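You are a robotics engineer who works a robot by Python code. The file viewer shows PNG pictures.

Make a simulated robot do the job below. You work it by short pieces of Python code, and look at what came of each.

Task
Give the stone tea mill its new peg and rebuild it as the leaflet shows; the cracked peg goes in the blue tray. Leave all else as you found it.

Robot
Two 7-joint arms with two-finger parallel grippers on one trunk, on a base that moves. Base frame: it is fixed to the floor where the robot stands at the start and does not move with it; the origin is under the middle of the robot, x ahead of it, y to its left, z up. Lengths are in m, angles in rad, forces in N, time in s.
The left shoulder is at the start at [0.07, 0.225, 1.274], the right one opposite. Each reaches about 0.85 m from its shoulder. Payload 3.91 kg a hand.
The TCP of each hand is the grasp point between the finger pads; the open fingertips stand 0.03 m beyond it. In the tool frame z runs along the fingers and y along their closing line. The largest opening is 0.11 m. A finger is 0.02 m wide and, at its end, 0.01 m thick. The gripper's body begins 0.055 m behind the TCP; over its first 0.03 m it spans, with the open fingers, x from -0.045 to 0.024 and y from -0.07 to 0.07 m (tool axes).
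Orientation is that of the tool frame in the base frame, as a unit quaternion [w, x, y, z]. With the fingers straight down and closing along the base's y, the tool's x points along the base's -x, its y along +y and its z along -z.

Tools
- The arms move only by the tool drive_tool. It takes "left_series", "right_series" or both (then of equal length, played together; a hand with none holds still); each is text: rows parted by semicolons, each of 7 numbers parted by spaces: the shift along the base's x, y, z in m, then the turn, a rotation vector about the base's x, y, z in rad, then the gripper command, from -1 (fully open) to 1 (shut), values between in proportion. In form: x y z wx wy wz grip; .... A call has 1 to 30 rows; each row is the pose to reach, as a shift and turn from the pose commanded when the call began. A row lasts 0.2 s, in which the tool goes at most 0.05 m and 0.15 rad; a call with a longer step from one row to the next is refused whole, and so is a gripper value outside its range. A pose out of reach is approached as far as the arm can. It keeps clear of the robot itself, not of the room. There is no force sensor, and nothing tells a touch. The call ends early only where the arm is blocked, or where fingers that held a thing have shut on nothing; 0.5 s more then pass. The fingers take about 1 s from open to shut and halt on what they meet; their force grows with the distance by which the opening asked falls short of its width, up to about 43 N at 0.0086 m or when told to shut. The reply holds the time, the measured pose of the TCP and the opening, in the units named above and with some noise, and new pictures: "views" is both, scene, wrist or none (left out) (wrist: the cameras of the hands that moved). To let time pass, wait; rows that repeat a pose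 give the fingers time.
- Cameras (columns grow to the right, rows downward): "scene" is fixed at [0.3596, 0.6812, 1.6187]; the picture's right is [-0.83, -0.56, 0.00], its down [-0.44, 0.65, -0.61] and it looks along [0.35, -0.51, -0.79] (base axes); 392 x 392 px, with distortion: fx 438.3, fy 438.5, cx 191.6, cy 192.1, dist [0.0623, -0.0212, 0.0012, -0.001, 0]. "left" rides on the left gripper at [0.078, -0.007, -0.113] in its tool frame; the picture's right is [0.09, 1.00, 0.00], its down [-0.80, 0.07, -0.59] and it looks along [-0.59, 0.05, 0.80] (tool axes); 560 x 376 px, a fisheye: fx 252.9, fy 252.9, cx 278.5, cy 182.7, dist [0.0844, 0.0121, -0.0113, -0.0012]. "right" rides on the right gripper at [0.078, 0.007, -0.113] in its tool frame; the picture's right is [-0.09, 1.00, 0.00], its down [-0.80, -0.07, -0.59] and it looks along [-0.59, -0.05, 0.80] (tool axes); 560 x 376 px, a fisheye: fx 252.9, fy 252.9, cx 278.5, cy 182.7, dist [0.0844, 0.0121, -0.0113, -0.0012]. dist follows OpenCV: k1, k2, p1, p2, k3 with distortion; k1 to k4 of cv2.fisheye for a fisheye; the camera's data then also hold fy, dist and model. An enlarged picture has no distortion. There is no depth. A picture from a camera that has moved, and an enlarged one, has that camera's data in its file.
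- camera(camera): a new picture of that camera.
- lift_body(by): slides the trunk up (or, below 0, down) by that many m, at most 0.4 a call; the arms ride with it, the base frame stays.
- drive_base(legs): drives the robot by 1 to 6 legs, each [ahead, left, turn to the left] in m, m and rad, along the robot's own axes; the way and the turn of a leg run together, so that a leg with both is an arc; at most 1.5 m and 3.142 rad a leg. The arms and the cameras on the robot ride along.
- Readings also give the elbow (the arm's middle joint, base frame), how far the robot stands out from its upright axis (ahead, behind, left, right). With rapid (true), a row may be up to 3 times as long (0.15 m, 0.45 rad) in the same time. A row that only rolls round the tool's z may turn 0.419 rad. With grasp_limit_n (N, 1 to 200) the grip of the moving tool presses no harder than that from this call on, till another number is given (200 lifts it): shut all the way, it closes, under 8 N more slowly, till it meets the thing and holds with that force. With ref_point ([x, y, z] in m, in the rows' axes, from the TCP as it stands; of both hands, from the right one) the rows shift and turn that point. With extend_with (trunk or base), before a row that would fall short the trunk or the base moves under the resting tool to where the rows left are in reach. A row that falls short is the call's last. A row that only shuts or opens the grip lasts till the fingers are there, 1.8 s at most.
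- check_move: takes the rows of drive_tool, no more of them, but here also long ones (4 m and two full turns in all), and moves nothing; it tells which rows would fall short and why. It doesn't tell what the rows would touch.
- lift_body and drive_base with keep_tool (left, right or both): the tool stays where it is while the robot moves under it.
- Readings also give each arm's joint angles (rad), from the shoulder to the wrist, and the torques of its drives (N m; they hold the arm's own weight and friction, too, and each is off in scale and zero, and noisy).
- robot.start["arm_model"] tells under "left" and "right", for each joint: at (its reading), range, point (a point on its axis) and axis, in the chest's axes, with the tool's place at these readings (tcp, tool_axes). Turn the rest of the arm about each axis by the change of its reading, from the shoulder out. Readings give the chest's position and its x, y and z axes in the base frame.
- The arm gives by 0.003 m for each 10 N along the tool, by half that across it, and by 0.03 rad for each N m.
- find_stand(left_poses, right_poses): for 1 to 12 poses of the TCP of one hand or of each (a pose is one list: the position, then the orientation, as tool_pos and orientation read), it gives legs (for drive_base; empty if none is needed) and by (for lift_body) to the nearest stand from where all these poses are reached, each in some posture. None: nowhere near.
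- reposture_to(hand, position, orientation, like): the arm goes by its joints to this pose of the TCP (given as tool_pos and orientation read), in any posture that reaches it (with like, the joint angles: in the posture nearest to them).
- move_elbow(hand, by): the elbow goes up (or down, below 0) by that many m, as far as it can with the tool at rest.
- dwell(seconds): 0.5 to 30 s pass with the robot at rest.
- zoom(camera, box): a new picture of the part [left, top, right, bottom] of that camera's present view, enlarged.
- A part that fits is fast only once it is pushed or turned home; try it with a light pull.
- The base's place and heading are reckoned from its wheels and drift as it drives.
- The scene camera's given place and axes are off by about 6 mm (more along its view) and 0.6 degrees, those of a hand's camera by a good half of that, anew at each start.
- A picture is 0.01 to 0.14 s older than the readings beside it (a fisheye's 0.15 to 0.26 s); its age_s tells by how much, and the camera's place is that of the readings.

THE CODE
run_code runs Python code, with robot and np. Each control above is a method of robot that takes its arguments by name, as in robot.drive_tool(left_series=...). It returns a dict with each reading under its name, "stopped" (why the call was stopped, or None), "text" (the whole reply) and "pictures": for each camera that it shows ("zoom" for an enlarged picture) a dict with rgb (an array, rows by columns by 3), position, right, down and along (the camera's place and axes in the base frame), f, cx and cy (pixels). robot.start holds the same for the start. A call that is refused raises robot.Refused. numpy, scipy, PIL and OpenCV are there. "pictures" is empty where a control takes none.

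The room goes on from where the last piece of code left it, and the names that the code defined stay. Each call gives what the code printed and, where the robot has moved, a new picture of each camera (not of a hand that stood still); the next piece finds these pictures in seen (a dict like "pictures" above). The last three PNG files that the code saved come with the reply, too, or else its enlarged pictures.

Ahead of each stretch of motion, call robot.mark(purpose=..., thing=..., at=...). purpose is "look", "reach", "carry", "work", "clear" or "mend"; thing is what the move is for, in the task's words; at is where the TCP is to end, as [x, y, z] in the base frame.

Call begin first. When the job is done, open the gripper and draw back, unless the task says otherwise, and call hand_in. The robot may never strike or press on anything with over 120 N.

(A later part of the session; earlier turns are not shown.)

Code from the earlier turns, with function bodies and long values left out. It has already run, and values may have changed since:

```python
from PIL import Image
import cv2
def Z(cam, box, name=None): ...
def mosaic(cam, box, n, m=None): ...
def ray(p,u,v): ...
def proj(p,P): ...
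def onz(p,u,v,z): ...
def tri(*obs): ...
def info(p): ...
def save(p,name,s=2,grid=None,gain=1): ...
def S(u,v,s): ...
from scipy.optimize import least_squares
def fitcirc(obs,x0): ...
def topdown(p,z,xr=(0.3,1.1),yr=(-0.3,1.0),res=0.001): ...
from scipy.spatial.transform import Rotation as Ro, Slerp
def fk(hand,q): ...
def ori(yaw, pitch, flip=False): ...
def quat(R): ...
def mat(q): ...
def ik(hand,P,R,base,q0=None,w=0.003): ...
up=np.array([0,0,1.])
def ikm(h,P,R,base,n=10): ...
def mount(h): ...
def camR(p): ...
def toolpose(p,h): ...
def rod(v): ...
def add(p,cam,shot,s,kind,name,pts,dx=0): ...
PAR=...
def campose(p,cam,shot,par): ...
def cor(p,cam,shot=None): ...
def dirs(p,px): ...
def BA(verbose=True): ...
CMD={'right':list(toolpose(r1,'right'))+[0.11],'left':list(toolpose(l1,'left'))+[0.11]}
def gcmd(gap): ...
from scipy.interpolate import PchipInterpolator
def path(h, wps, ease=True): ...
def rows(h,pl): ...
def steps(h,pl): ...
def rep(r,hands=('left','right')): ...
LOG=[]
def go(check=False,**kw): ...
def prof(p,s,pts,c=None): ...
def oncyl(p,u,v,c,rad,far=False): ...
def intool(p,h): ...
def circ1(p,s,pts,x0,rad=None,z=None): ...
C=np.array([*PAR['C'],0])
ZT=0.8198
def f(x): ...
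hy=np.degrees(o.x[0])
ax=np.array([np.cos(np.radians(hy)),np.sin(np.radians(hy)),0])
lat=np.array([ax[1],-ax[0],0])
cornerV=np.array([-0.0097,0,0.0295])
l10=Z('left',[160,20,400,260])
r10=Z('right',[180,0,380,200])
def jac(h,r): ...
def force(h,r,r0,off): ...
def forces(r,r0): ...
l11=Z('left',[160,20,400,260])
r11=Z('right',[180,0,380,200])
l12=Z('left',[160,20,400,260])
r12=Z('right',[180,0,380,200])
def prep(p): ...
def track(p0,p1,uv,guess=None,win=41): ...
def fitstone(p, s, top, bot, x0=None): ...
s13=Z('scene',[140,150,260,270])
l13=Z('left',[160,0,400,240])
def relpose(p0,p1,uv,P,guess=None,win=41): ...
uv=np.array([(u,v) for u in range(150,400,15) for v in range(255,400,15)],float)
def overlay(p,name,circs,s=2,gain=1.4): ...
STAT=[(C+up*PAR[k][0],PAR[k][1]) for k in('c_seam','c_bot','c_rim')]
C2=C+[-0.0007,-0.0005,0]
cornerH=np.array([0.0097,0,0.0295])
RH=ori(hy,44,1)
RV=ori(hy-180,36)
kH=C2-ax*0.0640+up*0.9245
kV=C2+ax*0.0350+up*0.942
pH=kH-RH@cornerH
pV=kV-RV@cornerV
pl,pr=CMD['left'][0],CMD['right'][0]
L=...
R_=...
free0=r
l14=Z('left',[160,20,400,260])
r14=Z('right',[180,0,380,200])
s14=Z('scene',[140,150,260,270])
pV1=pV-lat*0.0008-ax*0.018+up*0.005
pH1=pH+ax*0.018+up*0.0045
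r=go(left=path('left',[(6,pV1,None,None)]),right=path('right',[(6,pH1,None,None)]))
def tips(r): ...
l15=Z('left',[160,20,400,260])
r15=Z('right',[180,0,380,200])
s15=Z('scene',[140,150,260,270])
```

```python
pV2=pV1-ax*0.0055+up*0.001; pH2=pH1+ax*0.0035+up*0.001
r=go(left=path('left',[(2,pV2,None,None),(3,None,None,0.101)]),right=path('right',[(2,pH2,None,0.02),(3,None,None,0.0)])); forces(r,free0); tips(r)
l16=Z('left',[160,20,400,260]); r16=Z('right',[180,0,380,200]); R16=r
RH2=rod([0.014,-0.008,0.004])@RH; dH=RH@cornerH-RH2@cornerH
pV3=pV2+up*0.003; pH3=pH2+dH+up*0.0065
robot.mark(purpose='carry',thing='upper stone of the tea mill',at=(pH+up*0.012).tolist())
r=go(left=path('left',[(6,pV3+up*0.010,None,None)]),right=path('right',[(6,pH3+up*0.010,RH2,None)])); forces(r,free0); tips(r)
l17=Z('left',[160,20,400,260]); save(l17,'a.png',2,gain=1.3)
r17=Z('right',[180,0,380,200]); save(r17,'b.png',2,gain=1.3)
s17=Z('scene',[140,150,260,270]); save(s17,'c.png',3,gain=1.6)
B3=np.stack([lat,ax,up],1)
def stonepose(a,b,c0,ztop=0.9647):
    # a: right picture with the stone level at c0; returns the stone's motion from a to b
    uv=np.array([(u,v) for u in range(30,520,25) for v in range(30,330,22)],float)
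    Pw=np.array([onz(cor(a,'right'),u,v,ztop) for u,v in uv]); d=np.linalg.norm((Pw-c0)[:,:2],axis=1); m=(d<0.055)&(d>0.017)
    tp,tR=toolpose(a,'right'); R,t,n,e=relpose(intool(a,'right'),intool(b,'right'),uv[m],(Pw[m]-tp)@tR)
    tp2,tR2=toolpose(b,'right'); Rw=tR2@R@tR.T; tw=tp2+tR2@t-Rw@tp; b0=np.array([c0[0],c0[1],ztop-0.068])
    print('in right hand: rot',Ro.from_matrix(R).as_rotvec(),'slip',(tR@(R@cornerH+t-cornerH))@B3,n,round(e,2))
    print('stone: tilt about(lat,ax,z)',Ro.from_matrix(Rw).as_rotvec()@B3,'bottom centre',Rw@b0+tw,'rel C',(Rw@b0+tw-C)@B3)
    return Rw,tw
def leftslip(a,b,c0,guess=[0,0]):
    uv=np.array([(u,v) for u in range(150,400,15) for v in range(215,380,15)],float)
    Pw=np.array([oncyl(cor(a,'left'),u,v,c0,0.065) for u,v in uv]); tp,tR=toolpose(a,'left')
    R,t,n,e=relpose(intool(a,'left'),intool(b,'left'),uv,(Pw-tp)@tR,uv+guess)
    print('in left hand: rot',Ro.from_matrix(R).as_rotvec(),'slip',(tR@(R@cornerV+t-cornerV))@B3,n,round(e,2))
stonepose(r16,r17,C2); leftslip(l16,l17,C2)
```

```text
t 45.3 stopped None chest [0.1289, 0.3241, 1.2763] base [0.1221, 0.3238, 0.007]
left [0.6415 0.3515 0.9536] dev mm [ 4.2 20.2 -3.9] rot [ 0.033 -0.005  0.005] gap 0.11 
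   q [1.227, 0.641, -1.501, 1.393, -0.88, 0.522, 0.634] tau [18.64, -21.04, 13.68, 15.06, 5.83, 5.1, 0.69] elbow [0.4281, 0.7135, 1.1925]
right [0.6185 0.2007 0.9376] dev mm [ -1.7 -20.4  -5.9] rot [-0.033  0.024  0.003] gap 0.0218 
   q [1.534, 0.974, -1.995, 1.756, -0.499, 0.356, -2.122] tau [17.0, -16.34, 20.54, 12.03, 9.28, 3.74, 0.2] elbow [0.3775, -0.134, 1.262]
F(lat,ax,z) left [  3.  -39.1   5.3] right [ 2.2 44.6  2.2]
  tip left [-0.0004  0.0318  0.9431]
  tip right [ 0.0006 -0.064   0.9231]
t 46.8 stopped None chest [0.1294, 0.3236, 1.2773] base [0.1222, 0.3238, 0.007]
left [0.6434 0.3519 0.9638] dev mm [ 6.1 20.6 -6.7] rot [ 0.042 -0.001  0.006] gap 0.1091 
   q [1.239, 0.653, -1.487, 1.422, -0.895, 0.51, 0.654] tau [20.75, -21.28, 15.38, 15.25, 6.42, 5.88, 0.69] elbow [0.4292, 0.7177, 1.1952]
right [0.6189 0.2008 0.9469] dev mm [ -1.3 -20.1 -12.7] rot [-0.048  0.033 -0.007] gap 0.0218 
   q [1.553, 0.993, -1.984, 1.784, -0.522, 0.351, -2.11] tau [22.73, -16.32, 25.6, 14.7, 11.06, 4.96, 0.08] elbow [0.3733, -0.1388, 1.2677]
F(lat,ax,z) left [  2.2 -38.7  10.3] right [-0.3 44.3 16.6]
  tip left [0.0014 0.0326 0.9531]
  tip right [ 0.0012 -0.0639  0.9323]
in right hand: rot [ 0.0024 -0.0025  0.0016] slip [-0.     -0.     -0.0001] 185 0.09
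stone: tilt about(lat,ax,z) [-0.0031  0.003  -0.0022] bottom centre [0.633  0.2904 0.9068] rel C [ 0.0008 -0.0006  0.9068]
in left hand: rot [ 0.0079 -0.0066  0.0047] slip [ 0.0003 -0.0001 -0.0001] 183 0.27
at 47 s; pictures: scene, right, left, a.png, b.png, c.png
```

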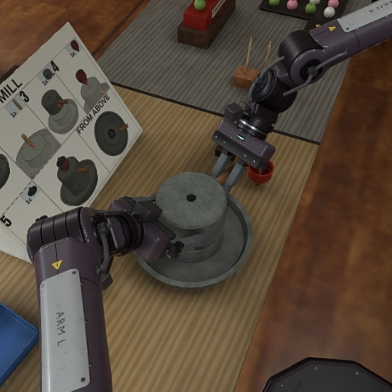

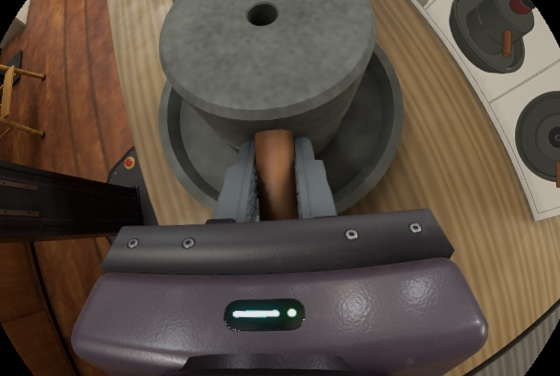

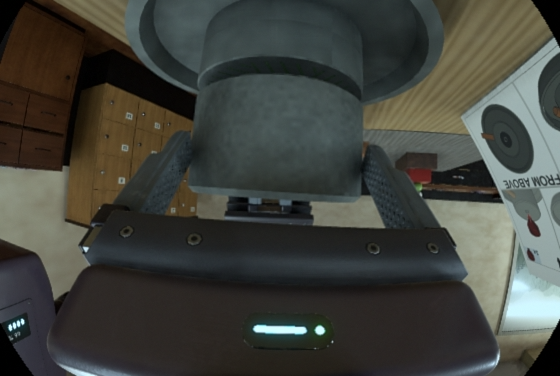

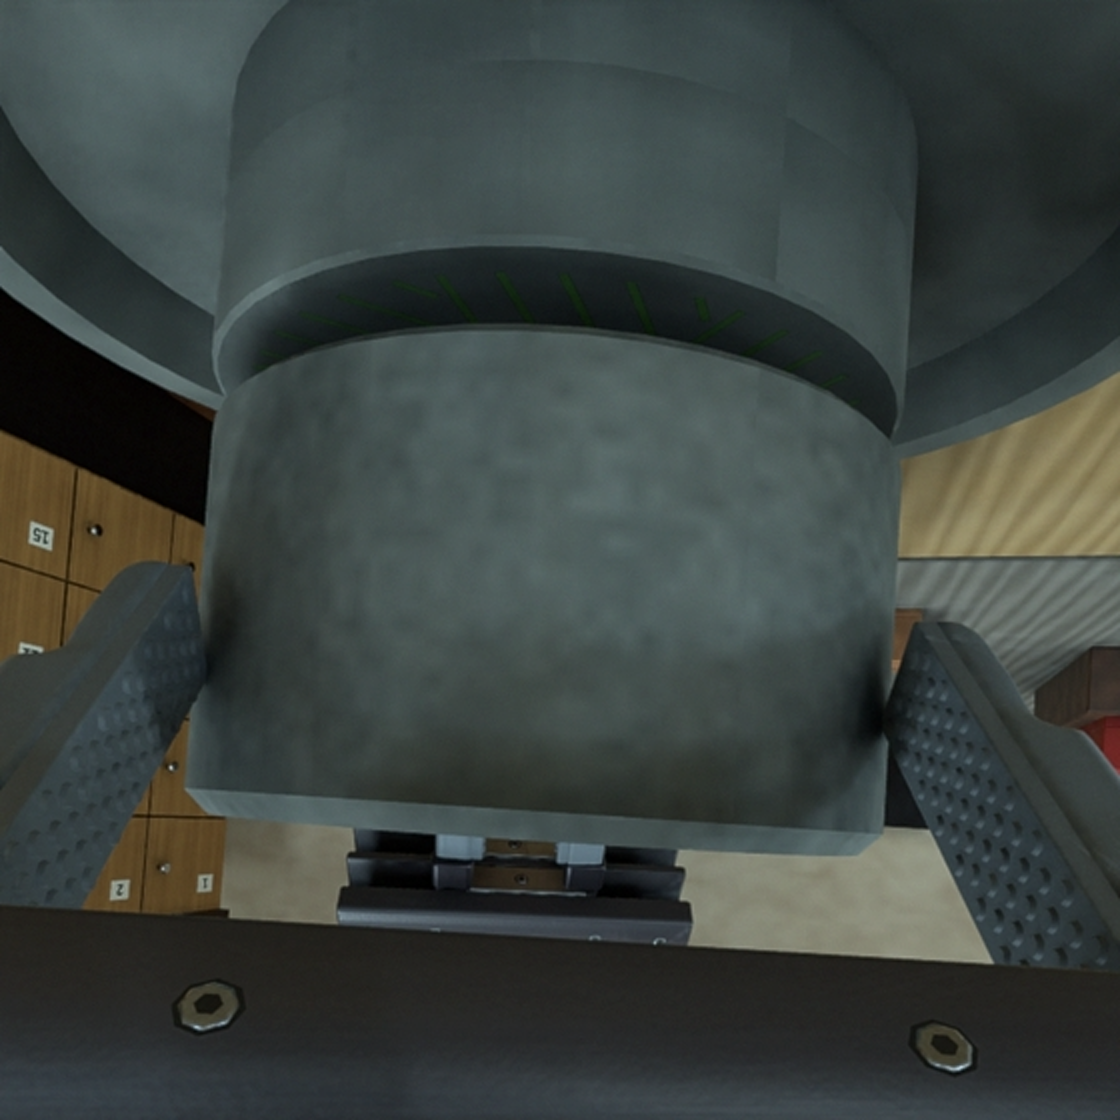

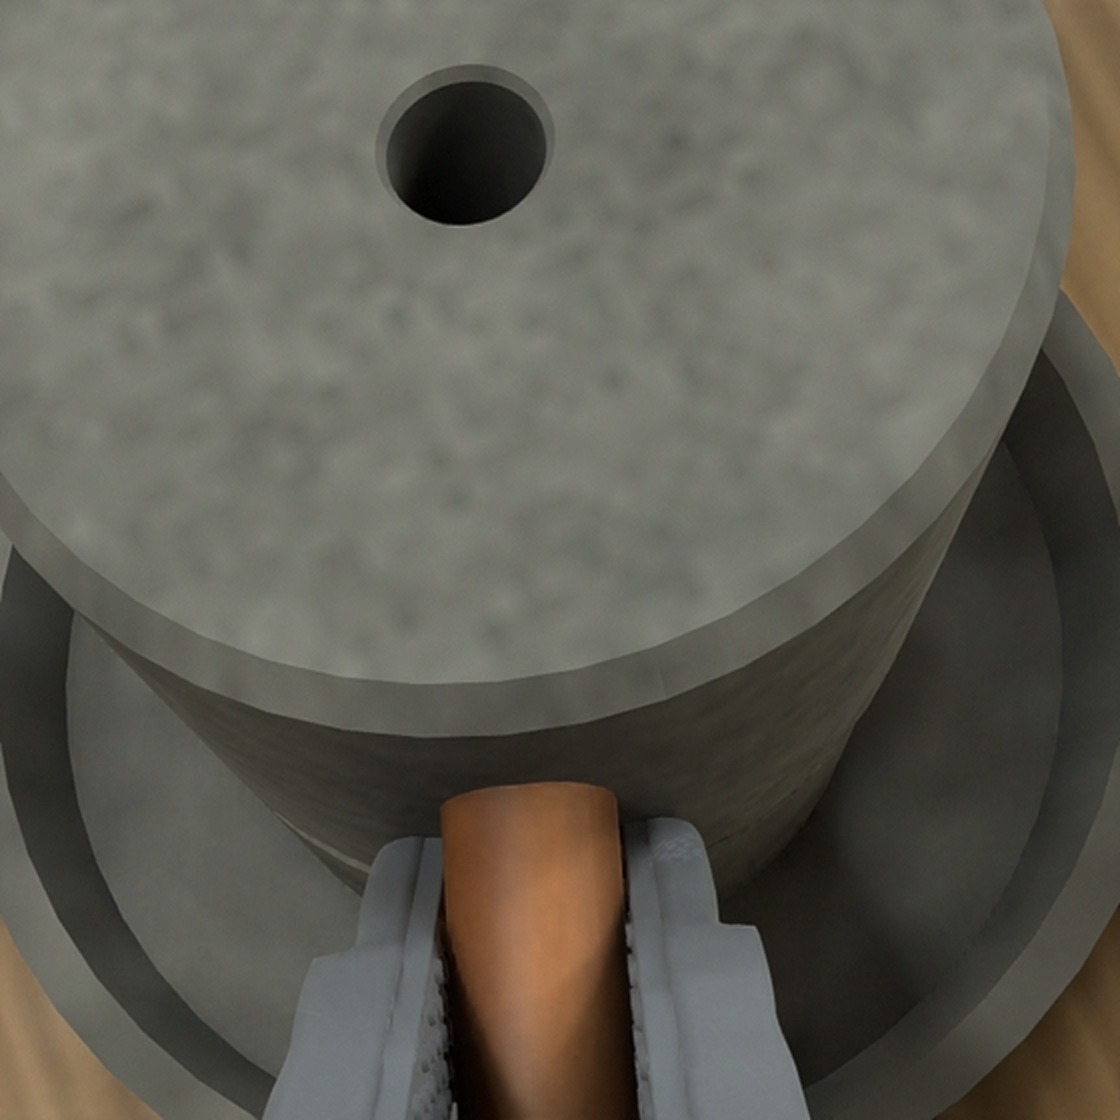

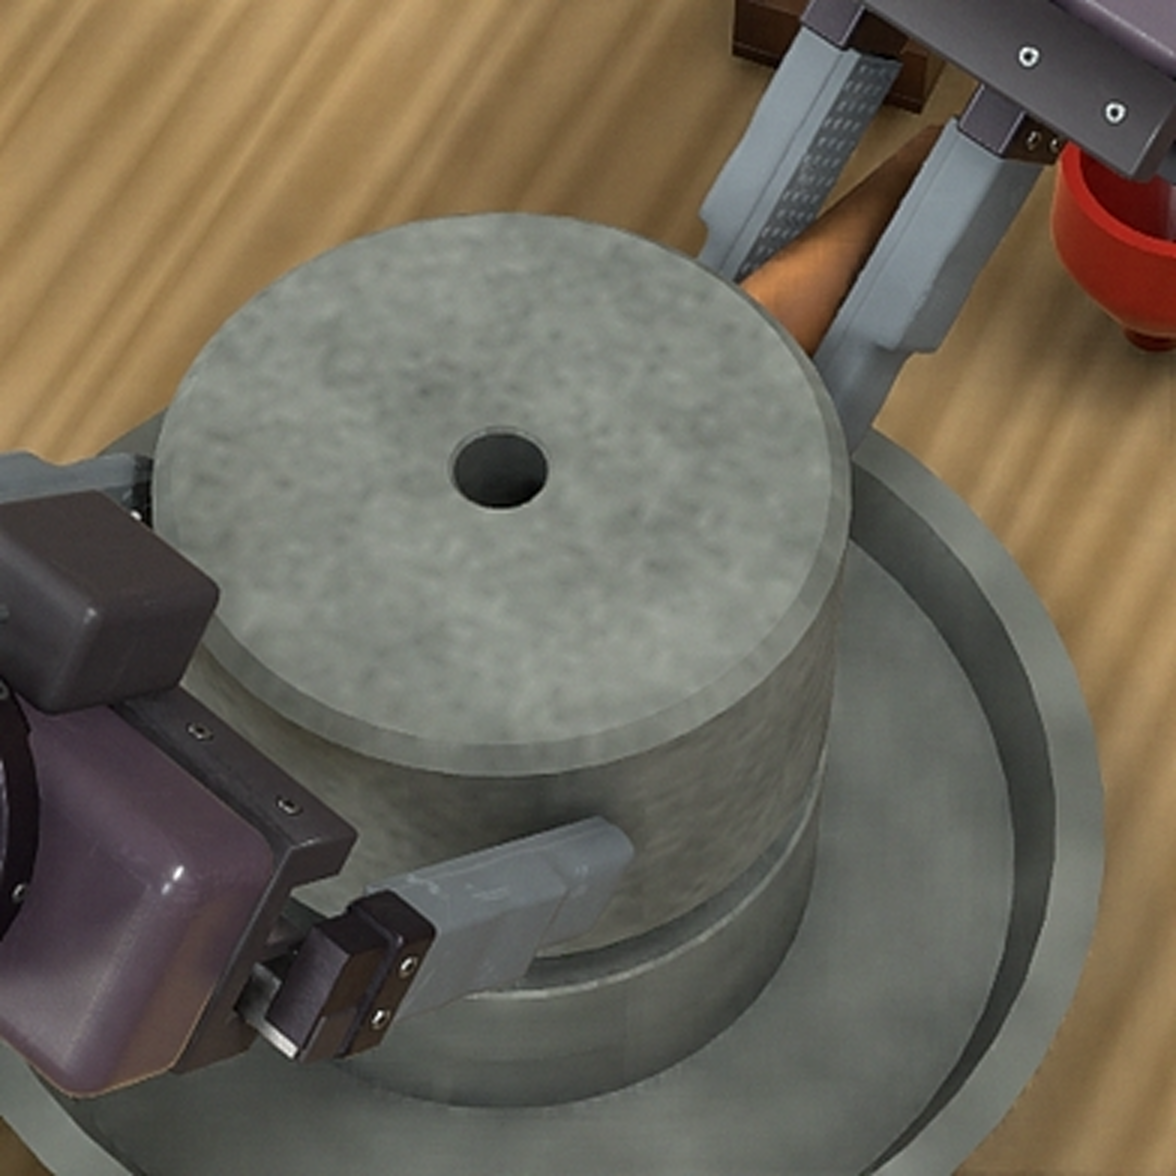

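```python
def both(wps,**kw):
    l,r_=CMD['left'][0],CMD['right'][0]
    return go(left=path('left',[(t,l+np.array(d),None,None) for t,d in wps]),right=path('right',[(t,r_+np.array(d),None,None) for t,d in wps]),**kw)
robot.mark(purpose='carry',thing='upper stone of the tea mill',at=(pH+up*0.068).tolist())
r=both([(10,up*0.058-lat*0.0005)]); forces(r,free0); tips(r); R18=r
CMD18={h:[CMD[h][0].copy(),CMD[h][1].copy()] for h in CMD}
l18=Z('left',[160,20,400,260])
r18=Z('right',[180,0,380,200])
s18=Z('scene',[140,130,260,250]); save(s18,'c.png',3,gain=1.6)
l18p=Z('left',[205,0,355,150]); save(l18p,'a.png',2,gain=2)
stonepose(r16,r18,C2); leftslip(l16,l18,C2)
```

```text
t 49.1 stopped None chest [0.1301, 0.3244, 1.2772] base [0.1221, 0.3238, 0.007]
left [0.6431 0.3527 1.0216] dev mm [ 6.2 21.3 -6.9] rot [ 0.043 -0.001  0.007] gap 0.1091 
   q [1.311, 0.691, -1.419, 1.504, -0.976, 0.518, 0.735] tau [21.02, -22.66, 15.28, 14.3, 7.33, 5.74, 0.62] elbow [0.4267, 0.7286, 1.2189]
right [0.6186 0.2011 1.0068] dev mm [ -1.1 -19.9 -10.8] rot [-0.048  0.035 -0.006] gap 0.0218 
   q [1.677, 1.044, -1.95, 1.864, -0.62, 0.386, -2.037] tau [21.21, -15.26, 24.94, 12.63, 12.08, 4.55, 0.07] elbow [0.3624, -0.1475, 1.2879]
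F(lat,ax,z) left [  3.  -42.8   9.7] right [ 0.9 48.5 15. ]
  tip left [0.001  0.0334 1.0109]
  tip right [ 0.0008 -0.0636  0.9922]
in right hand: rot [ 0.003  -0.0032  0.0024] slip [-0.     -0.0001 -0.0001] 185 0.08
stone: tilt about(lat,ax,z) [-0.0015  0.0039 -0.0025] bottom centre [0.6319 0.29   0.9659] rel C [-0.0001 -0.0012  0.9659]
in left hand: rot [ 0.0025 -0.0045  0.0026] slip [ 0.0004  0.0001 -0.    ] 181 0.36
at 49 s; pictures: scene, right, left, c.png, a.png
```

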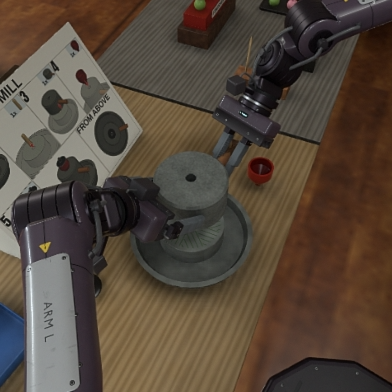

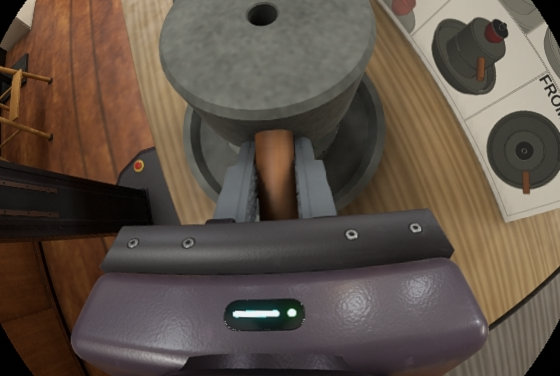

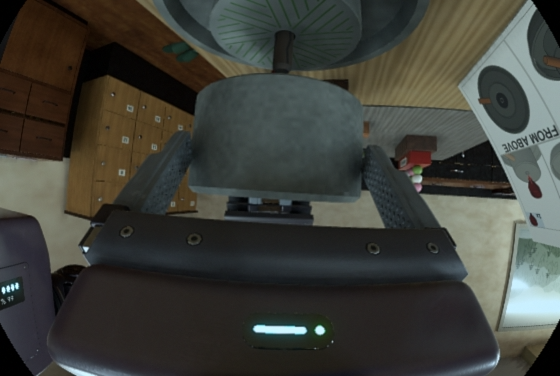

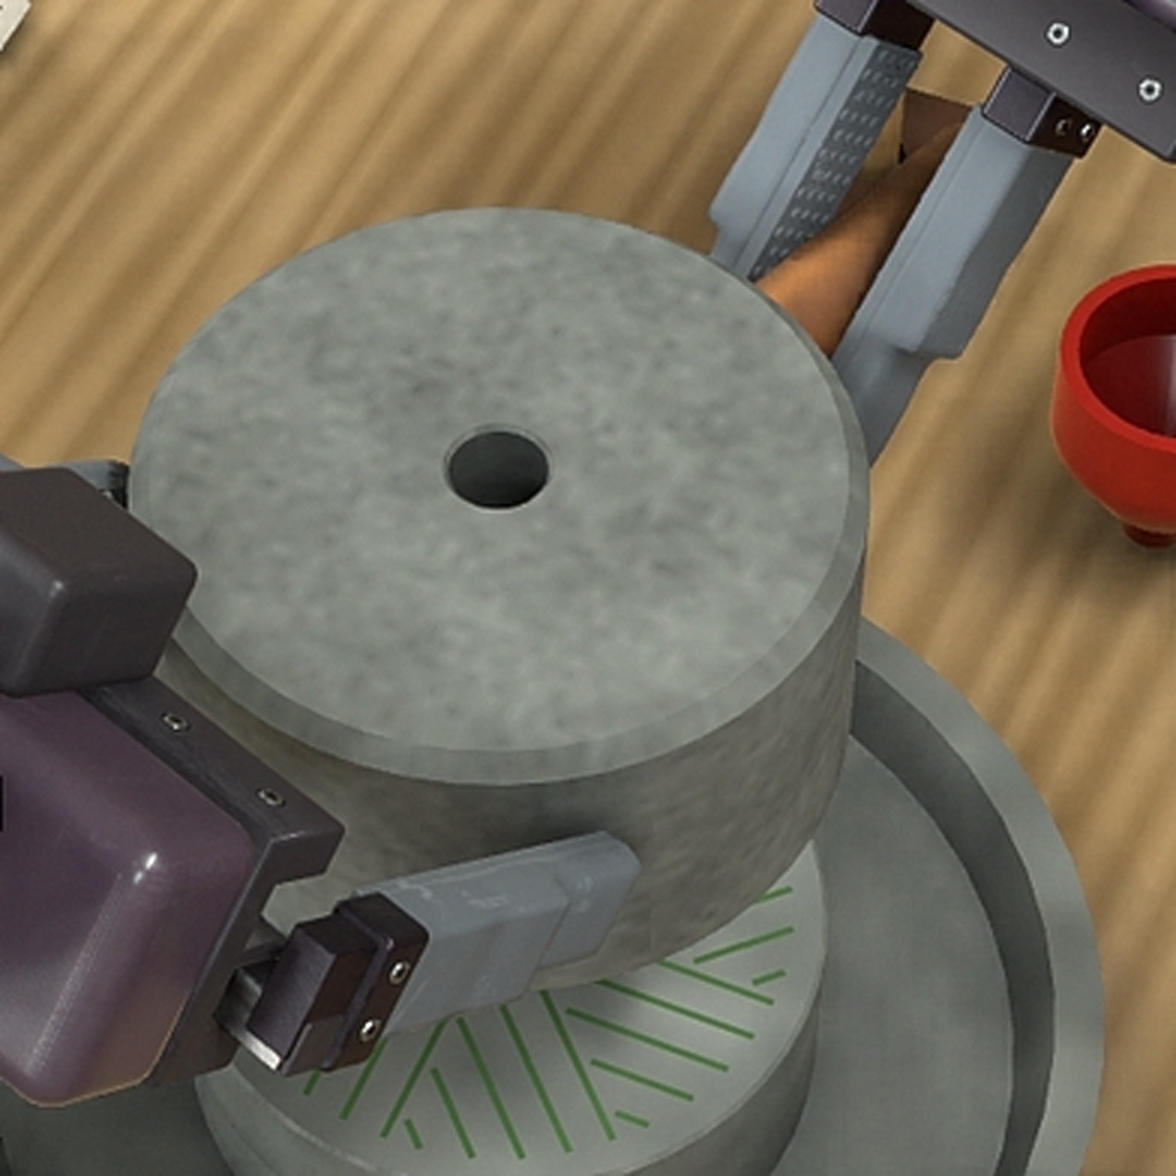

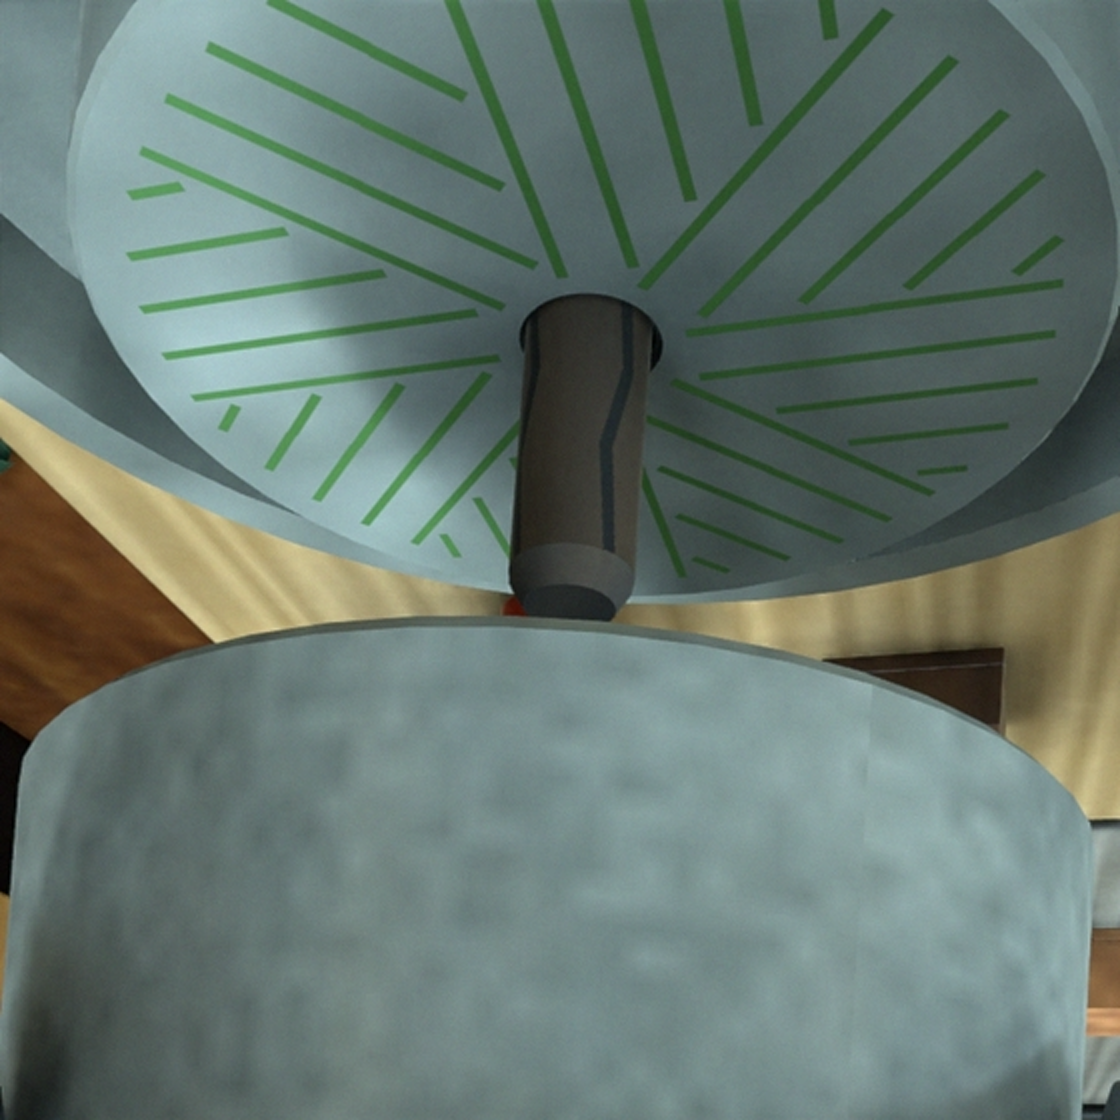

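```python
prof(cor(l18p,'left'),2,[(523,602),(616,607),(510,570),(636,580),(518,337),(663,345)])
# joint compliance from the logged loads
def find(t): return [x for x in LOG if abs(x['t']-t)<0.06][0]
data=[('left',38.3,33.7,[3.1,16.3,-7.8],[.052,.007,.01]),('right',38.3,33.7,[-2.8,-14.3,-6.5],[-.027,.02,-.008]),
('left',44.4,43.1,[2.9,15.2,-2.6],[.028,-.001,.002]),('right',44.4,43.1,[-3,-15.5,-3.3],[-.026,.014,-.008]),
('left',45.3,43.1,[4.2,20.2,-3.9],[.033,-.003,.003]),('right',45.3,43.1,[-1.7,-20.4,-5.5],[-.03,.021,.003]),
('left',46.8,43.1,[6.1,20.6,-6.7],[.042,.001,.004]),('right',46.8,43.1,[-1.3,-20.1,-12.3],[-.045,.03,-.007])]
A=[];b=[]
for h,t,t0,dp,dr in data:
    r=find(t); dt=np.array(r[h+'_joint torques'])-np.array(find(t0)[h+'_joint torques']); w=np.array([1e3]*3+[250]*3)
    A.append(-jac(h,r)*dt*w[:,None]); b.append(np.concatenate([np.array(dp)/1e3,dr])*w)
A=np.vstack(A);b=np.concatenate(b)
c0=np.array([.001]*4+[.004]*3); ck=np.linalg.lstsq(np.vstack([A,np.diag(1.5/c0)]),np.concatenate([b,[1.5]*7]),rcond=None)[0]
print(1/ck,(A@ck-b).reshape(-1,6).round(1))
SD=np.array([0.54,0.56,0])
DW=[np.zeros(3),np.array([-0.04,0.125,0.0]),np.array([-0.085,0.245,-0.05]),SD-C+up*(-0.115),SD-C+up*(ZT-0.9659)]
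def ikfollow(h,q,dp,n=20):
    q=np.array(q,float)
    for i in range(n):
        J=jac(h,{h+'_joint angles':q,'chest axes':R18['chest axes']}); q=q+np.linalg.pinv(J)@np.concatenate([dp/n,np.zeros(3)])
    return q
DEV={}
for h,F,c in(('left',-ax*42+up*9,cornerV),('right',ax*44+up*15,cornerH)):
    DEV[h]=[]
    for d in DW:
        q=ikfollow(h,R18[h+'_joint angles'],d); J=jac(h,{h+'_joint angles':q,'chest axes':R18['chest axes']}); v=CMD[h][1]@c; Jp=J[:3]+np.cross(J[3:].T,v).T
        tau=Jp.T@F; DEV[h].append((-Jp@(ck*tau),-J[3:]@(ck*tau)))
        print(h,q.round(2),'dev',(DEV[h][-1][0]@B3*1e3).round(1),(DEV[h][-1][1]@B3).round(3),'tau',tau.round(1))
l,r_=CMD['left'][0],CMD['right'][0]; TW=[9,17,23,28]
print(robot.check_move(left_series=rows('left',path('left',[(t,l+d,None,None) for t,d in zip(TW,DW[1:])])),right_series=rows('right',path('right',[(t,r_+d,None,None) for t,d in zip(TW,DW[1:])])))['text'])
```

```text
(523, 602) r -0.0064 z 0.9284
(616, 607) r 0.0055 z 0.9280
(510, 570) r -0.0084 z 0.9245
(636, 580) r 0.0078 z 0.9244
(518, 337) r -0.0096 z 0.8941
(663, 345) r 0.0090 z 0.8935
[-1638.6631   788.4332  1838.8725  4070.8848   215.8899   455.9842    54.6396] [[-2.1  0.9  1.6 -3.7  1.1  2.3]
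 [-0.2 -0.2  1.3 -2.2 -0.5 -1.8]
 [-0.8 -1.2 -2.4 -1.2  1.1  3.2]
 [ 1.1  2.5 -2.5 -0.3  0.8 -2. ]
 [-1.7 -1.5 -3.1 -0.   1.9  4. ]
 [-0.9  3.4 -2.5 -1.5  0.  -5.8]
 [-3.5 -1.3 -0.7 -1.3  1.   3.9]
 [-1.5  1.2  3.2  0.1 -1.1 -4. ]]
left [ 1.31  0.69 -1.42  1.5  -0.98  0.52  0.74] dev [ 1.  20.  -8.3] [0.034 0.019 0.031] tau [  2.2 -22.5   7.1  13.    5.7   5.2   0. ]
left [ 1.3   1.04 -1.43  1.66 -1.05  0.65  0.58] dev [-1.4 15.9 -5.6] [0.028 0.016 0.03 ] tau [  1.8 -19.8   5.   13.9   4.3   5.9   0. ]
left [ 1.26  1.26 -1.54  1.6  -1.12  0.78  0.24] dev [-2.4 13.  -3.4] [0.024 0.008 0.027] tau [  1.  -17.7   3.3  15.5   1.6   6.8   0. ]
left [ 1.18  1.21 -1.63  1.45 -1.04  0.81  0.11] dev [-3.  14.3 -3.2] [0.027 0.005 0.026] tau [  0.5 -18.8   3.5  16.8   0.7   6.9   0. ]
left [ 1.13  1.15 -1.67  1.38 -0.99  0.82  0.08] dev [-3.2 15.5 -3.3] [0.028 0.005 0.027] tau [  0.3 -19.7   3.9  17.4   0.5   7.    0. ]
right [ 1.68  1.04 -1.95  1.86 -0.62  0.39 -2.04] dev [  0.6 -18.1 -10.3] [-0.046  0.022 -0.027] tau [  8.4 -15.9  15.2  11.   10.2   4.1  -0. ]
right [ 1.61  0.8  -1.89  1.98 -0.55  0.11 -1.79] dev [  3.5 -18.9 -13.7] [-0.06   0.01  -0.018] tau [  7.8 -14.2  17.1   6.1  11.8   2.1  -0. ]
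right [ 1.45  0.44 -1.88  1.89 -0.47 -0.16 -1.68] dev [  6.4 -19.3 -16.1] [-0.066 -0.005 -0.007] tau [  7.4 -14.2  19.7   3.1  11.9   1.1  -0. ]
right [ 1.3   0.33 -1.93  1.73 -0.37 -0.21 -1.79] dev [  7.3 -21.3 -17.4] [-0.068 -0.007 -0.005] tau [  7.7 -17.   20.7   5.2  11.6   2.1  -0. ]
right [ 1.24  0.3  -1.95  1.66 -0.32 -0.2  -1.85] dev [  7.7 -22.6 -17.9] [-0.069 -0.006 -0.005] tau [  8.  -18.6  20.9   6.5  11.4   2.6  -0. ]
every row is in reach
at 49 s; pictures: scene
```

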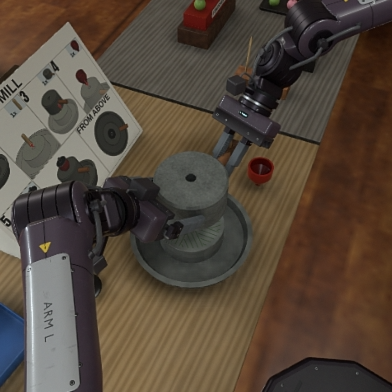

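```python
from scipy.optimize import nnls
A=[];b=[]
for h,t,t0,dp,dr in data:
    r=find(t); dt=np.array(r[h+'_joint torques'])-np.array(find(t0)[h+'_joint torques']); w=np.array([1e3]*3+[150]*3); J=jac(h,r)
    ww=1/np.array([1,1,.7,.7,.25,.25,.1]); W=np.linalg.lstsq(J.T*ww[:,None],dt*ww,rcond=None)[0]
    print(h,t,(W[:3]@B3).round(1),(W[3:]@B3).round(2))
    A.append(np.column_stack([-J*dt,-np.concatenate([W[:3],[0]*3]),-np.concatenate([[0]*3,W[3:]])])*w[:,None]); b.append(np.concatenate([np.array(dp)/1e3,dr])*w)
A=np.vstack(A);b=np.concatenate(b)
for G in ([[0,1],[2,3],[4,5,6]],[[0,1],[2,3],[4,5,6],[7],[8]],[[0],[1],[2],[3],[4],[5],[6],[7],[8]]):
    x,rn=nnls(np.column_stack([A[:,g].sum(1) for g in G]),b); cc=np.zeros(9)
    for g,v in zip(G,x): cc[g]=v
    print(cc*1e3,rn)
    for h,F,c in(('left',-ax*42+up*9,cornerV),('right',ax*44+up*15,cornerH)):
        s=''
        for d in DW:
            q=ikfollow(h,R18[h+'_joint angles'],d,8); J=jac(h,{h+'_joint angles':q,'chest axes':R18['chest axes']}); v=CMD[h][1]@c; Jp=J[:3]+np.cross(J[3:].T,v).T
            s+=str(((-Jp@(cc[:7]*(Jp.T@F))-cc[7]*F)@B3*1e3).round(1))
        print('  ',h,s)
```

```text
left 38.3 [  1.7 -29.8  11.8] [-1.43 -0.1   0.27]
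right 38.3 [ 1.5 31.1  8.6] [ 0.48  0.18 -0.05]
left 44.4 [  0.4 -29.9   4.1] [-0.19 -0.08  0.84]
right 44.4 [ 1.1 33.6  2.8] [ 0.18 -0.26 -0.48]
left 45.3 [ -2.9 -38.9   6.8] [-0.85 -0.57  1.71]
right 45.3 [ 0.8 43.5  1.8] [ 1.   -0.09 -0.56]
left 46.8 [ -1.2 -38.7  10.9] [-1.05 -0.16  1.19]
right 46.8 [-5.3 42.8 18.8] [ 0.6  -0.74 -1.01]
[1.476 1.476 0.    0.    3.716 3.716 3.716 0.    0.   ] 14.509817814321284
   left [ 2.4 21.2 -8.9][-0.7 17.1 -6.9][-2.7 14.2 -5. ][-3.3 15.5 -4.4][-3.4 16.7 -4.2]
   right [ -0.7 -16.7 -12.8][  2.  -16.1 -13.5][  4.4 -15.4 -13.9][  5.3 -17.4 -15.3][  5.6 -18.9 -16.2]
[ 0.8636  0.8636  0.1494  0.1494  1.9674  1.9674  1.9674  0.2188 15.8305] 7.207724761809435
   left [ 1.9 22.  -7.5][ 0.1 19.6 -6.1][-1.2 18.1 -5. ][-1.7 19.  -4.7][-1.8 19.8 -4.6]
   right [ -0.1 -19.8 -11.4][  1.3 -19.3 -11.8][  2.5 -19.  -12.3][  3.  -20.3 -13.3][  3.2 -21.3 -13.9]
[ 0.5536  0.7926  0.      0.3653  2.9453  2.3568 13.3546  0.198  13.0349] 6.337568537791259
   left [ 2.2 21.9 -7.8][ 0.6 19.6 -6.4][-0.5 18.3 -5.3][-0.8 19.3 -5.2][-0.9 20.1 -5.2]
   right [  1.1 -20.3 -11. ][  2.1 -19.8 -12. ][  3.2 -19.1 -12.4][  3.9 -20.1 -13.2][  4.2 -20.9 -13.7]
at 49 s; pictures: none, as the robot has not moved
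```

```python
cc=np.array([0.8636,0.8636,0.1494,0.1494,1.9674,1.9674,1.9674,0.2188])*1e-3
LOADS={'left':(-ax*42+up*9,cornerV),'right':(ax*44+up*15,cornerH)}
def devat(h,r,d):
    F,c=LOADS[h]; q=ikfollow(h,r[h+'_joint angles'],np.array(d),8); J=jac(h,{h+'_joint angles':q,'chest axes':r['chest axes']}); v=CMD[h][1]@c; Jp=J[:3]+np.cross(J[3:].T,v).T
    return -Jp@(cc[:7]*(Jp.T@F))-cc[7]*F, -J[3:]@(cc[:7]*(Jp.T@F))
def carry(r,wps):
    T=[0]+[t for t,_ in wps]; V=np.array([np.zeros(3)]+[d for _,d in wps]); f=PchipInterpolator([-1]+T+[T[-1]+1],np.vstack([V[0],V,V[-1]])); out={}
    for h in('left','right'):
        p0,R0,g=CMD[h]; e0=devat(h,r,np.zeros(3)); c=LOADS[h][1]; out[h]=[]
        for t in range(1,T[-1]+1):
            e=devat(h,r,f(t)); R=rod(e0[1]-e[1])@R0; out[h].append((p0+f(t)+e0[0]-e[0]+R0@c-R@c,R,g))
    return out
pl=carry(R18,[(10,DW[1]),(19,DW[2]),(27,SD-C+up*(ZT+0.014-0.9659))]); print(steps('left',pl['left']))
robot.mark(purpose='carry',thing='upper stone of the tea mill',at=(pH+SD-C+up*(ZT-0.8967)).tolist())
r=go(**pl); forces(r,free0); tips(r); R19=r
l19=Z('left',[160,20,400,260]); r19=Z('right',[180,0,380,200]); save(l19,'a.png',2,gain=1.3)
stonepose(r16,r19,C2); leftslip(l16,l19,C2)
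```

```text
(np.float64(0.018290423798260406), 0.0006223175235217385)
t 55.0 stopped None chest [0.1286, 0.3279, 1.2777] base [0.1221, 0.3238, 0.007]
left [0.5484 0.6239 0.8887] dev mm [-0.1 21.7 -4.8] rot [ 0.042 -0.012 -0.   ] gap 0.1089 
   q [1.152, 1.161, -1.653, 1.388, -1.018, 0.817, 0.079] tau [14.66, -13.32, 11.32, 16.57, 1.21, 7.52, 0.8] elbow [0.3142, 0.8176, 1.2211]
right [0.5249 0.4731 0.8742] dev mm [  0.5 -18.2 -13.3] rot [-0.059  0.022 -0.   ] gap 0.0218 
   q [1.295, 0.298, -1.979, 1.681, -0.325, -0.194, -1.806] tau [20.61, -18.13, 29.17, 9.87, 12.67, 2.87, -0.23] elbow [0.4701, 0.0307, 1.1913]
F(lat,ax,z) left [ -2.2 -33.9  12. ] right [-3.7 43.5 17. ]
  tip left [-0.1361  0.2858  0.878 ]
  tip right [-0.1352  0.1898  0.8596]
in right hand: rot [ 0.0033 -0.0035  0.0042] slip [-0.0001 -0.0001 -0.0001] 185 0.13
stone: tilt about(lat,ax,z) [-0.0042  0.0012 -0.0096] bottom centre [0.5388 0.5621 0.8334] rel C [-0.1358  0.2524  0.8334]
in left hand: rot [ 0.0148 -0.0251  0.005 ] slip [ 0.0005 -0.0008 -0.0001] 168 0.37
at 55 s; pictures: scene, right, left, a.png
```

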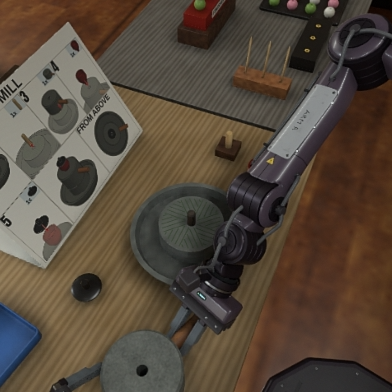

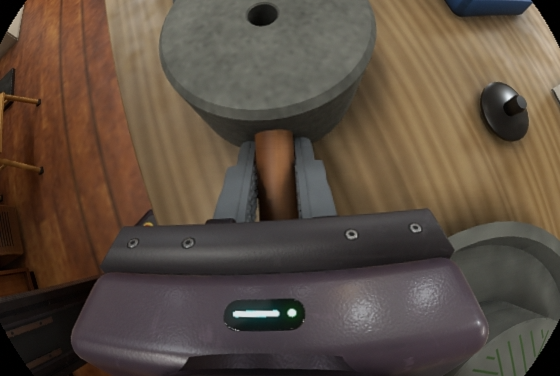

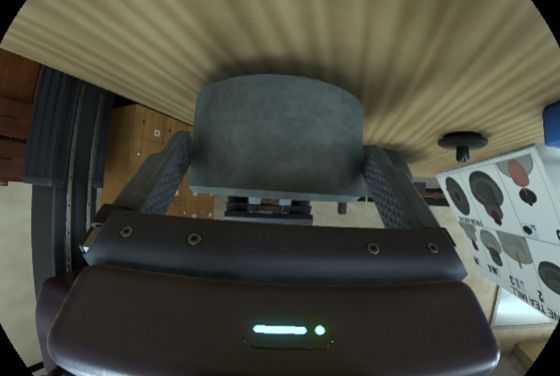

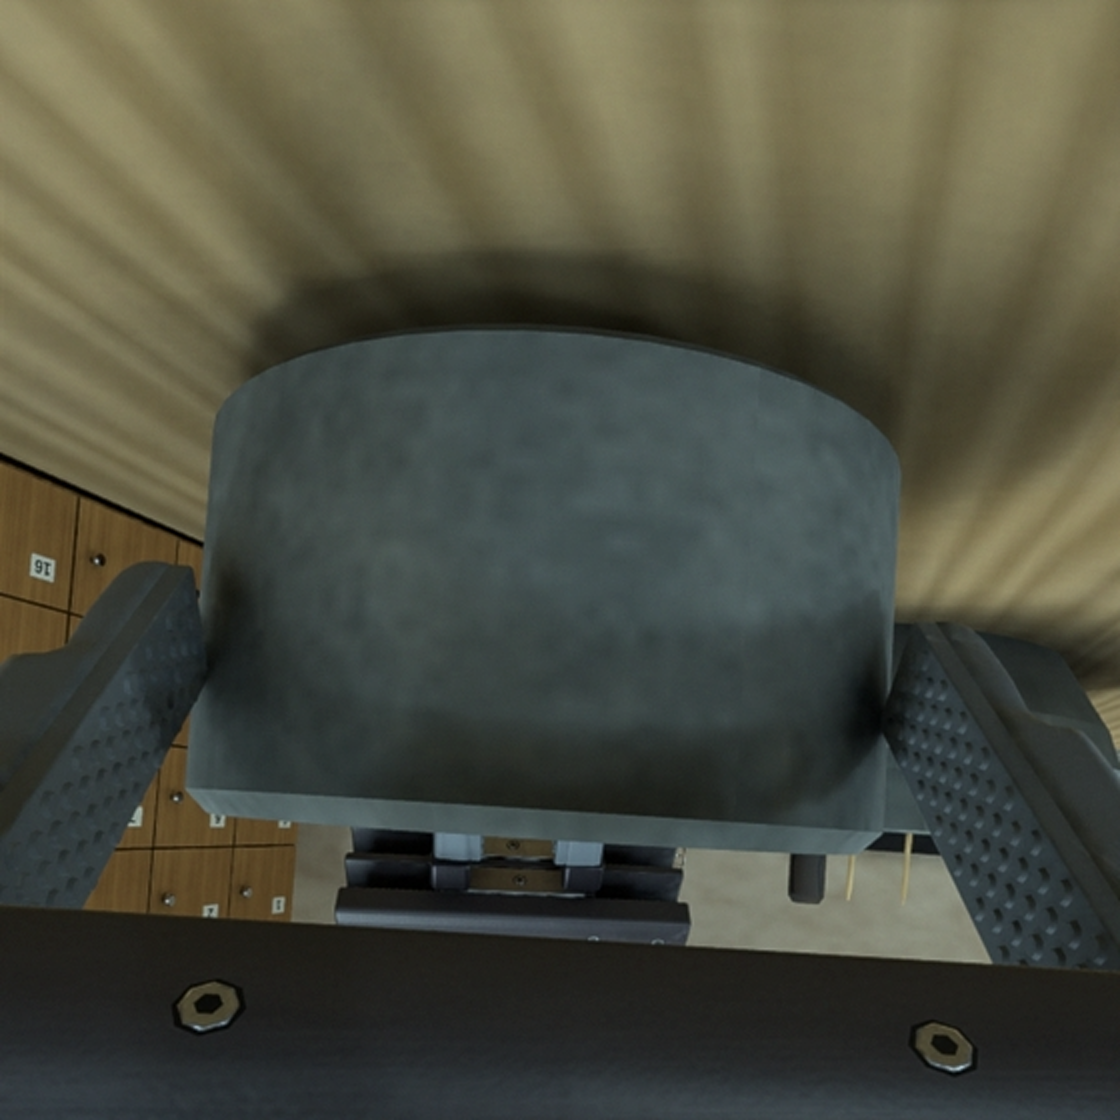

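```python
CMD19={h:[CMD[h][0].copy(),CMD[h][1].copy()] for h in CMD}
(l,Rl,_),(p_,Rr,_)=CMD['left'],CMD['right']
Rr2=rod([-0.014,0.008,-0.004])@Rr
r=go(left=path('left',[(6,l-up*0.0176,None,None)]),right=path('right',[(6,p_+Rr@cornerH-Rr2@cornerH-up*0.0211,Rr2,None)])); forces(r,free0); tips(r); R20=r
r20=Z('right',[180,0,380,200]); Rw,tw=stonepose(r16,r20,C2)
zb=(Rw@np.array([*C2[:2],0.8967])+tw)[2]; assert zb<0.8225
CMD20={h:[CMD[h][0].copy(),CMD[h][1].copy()] for h in CMD}
robot.mark(purpose='clear',thing='upper stone of the tea mill',at=(CMD['right'][0]-ax*0.028).tolist())
r=go(left=path('left',[(1,None,None,0.11),(7,CMD['left'][0]+ax*0.03-up*0.002,None,None)]),right=path('right',[(1,None,None,0.03),(7,CMD['right'][0]-ax*0.027-up*0.005,None,0.045)])); tips(r); free1=r
r21=Z('right',[180,0,380,200]); save(r21,'a.png',2,gain=1.3)
s21=Z('scene',[150,180,230,260]); save(s21,'b.png',3,gain=1.6)
```

```text
t 56.3 stopped None chest [0.1243, 0.3254, 1.2785] base [0.1221, 0.3238, 0.007]
left [0.55   0.6248 0.8794] dev mm [ 1.5 22.6  3.5] rot [ 0.025 -0.01  -0.002] gap 0.1089 
   q [1.136, 1.121, -1.67, 1.321, -1.007, 0.85, 0.047] tau [10.98, -16.27, 7.34, 15.57, 0.89, 5.37, 0.6] elbow [0.3252, 0.8133, 1.2145]
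right [0.5238 0.4731 0.8621] dev mm [ -0.6 -18.4  -4.7] rot [-0.041  0.009  0.003] gap 0.0218 
   q [1.269, 0.284, -1.99, 1.639, -0.297, -0.182, -1.831] tau [14.26, -16.61, 20.37, 6.99, 9.14, 2.41, -0.17] elbow [0.4707, 0.0342, 1.1858]
F(lat,ax,z) left [ -2.  -36.1  -1.3] right [-3.3 44.8 -3.5]
  tip left [-0.1347  0.2868  0.8692]
  tip right [-0.1363  0.1897  0.8477]
in right hand: rot [ 0.004  -0.0046  0.005 ] slip [-0.     -0.0001 -0.0001] 185 0.11
stone: tilt about(lat,ax,z) [ 0.0009 -0.0032 -0.0088] bottom centre [0.5387 0.5625 0.8221] rel C [-0.136   0.2528  0.8221]
t 59.3 stopped None chest [0.1261, 0.3269, 1.277] base [0.1221, 0.3238, 0.007]
left [0.5524 0.6317 0.8729] dev mm [-0.9 -0.2 -1. ] rot [-0.    -0.004  0.006] gap 0.11 
   q [1.133, 1.098, -1.686, 1.257, -1.014, 0.908, 0.014] tau [13.51, 3.75, 5.98, 0.57, -0.05, 0.89, 0.11] elbow [0.3283, 0.8081, 1.2091]
right [0.52   0.4638 0.8601] dev mm [-0.  -1.  -1.7] rot [ 0.002 -0.001 -0.004] gap 0.0452 
   q [1.248, 0.333, -2.005, 1.677, -0.225, -0.187, -1.876] tau [14.41, -0.43, 8.76, 3.09, 1.51, 0.3, -0.14] elbow [0.465, 0.0208, 1.1779]
  tip left [-0.1332  0.2937  0.8634]
  tip right [-0.1383  0.1805  0.8469]
at 59 s; pictures: scene, right, left, a.png, b.png
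```

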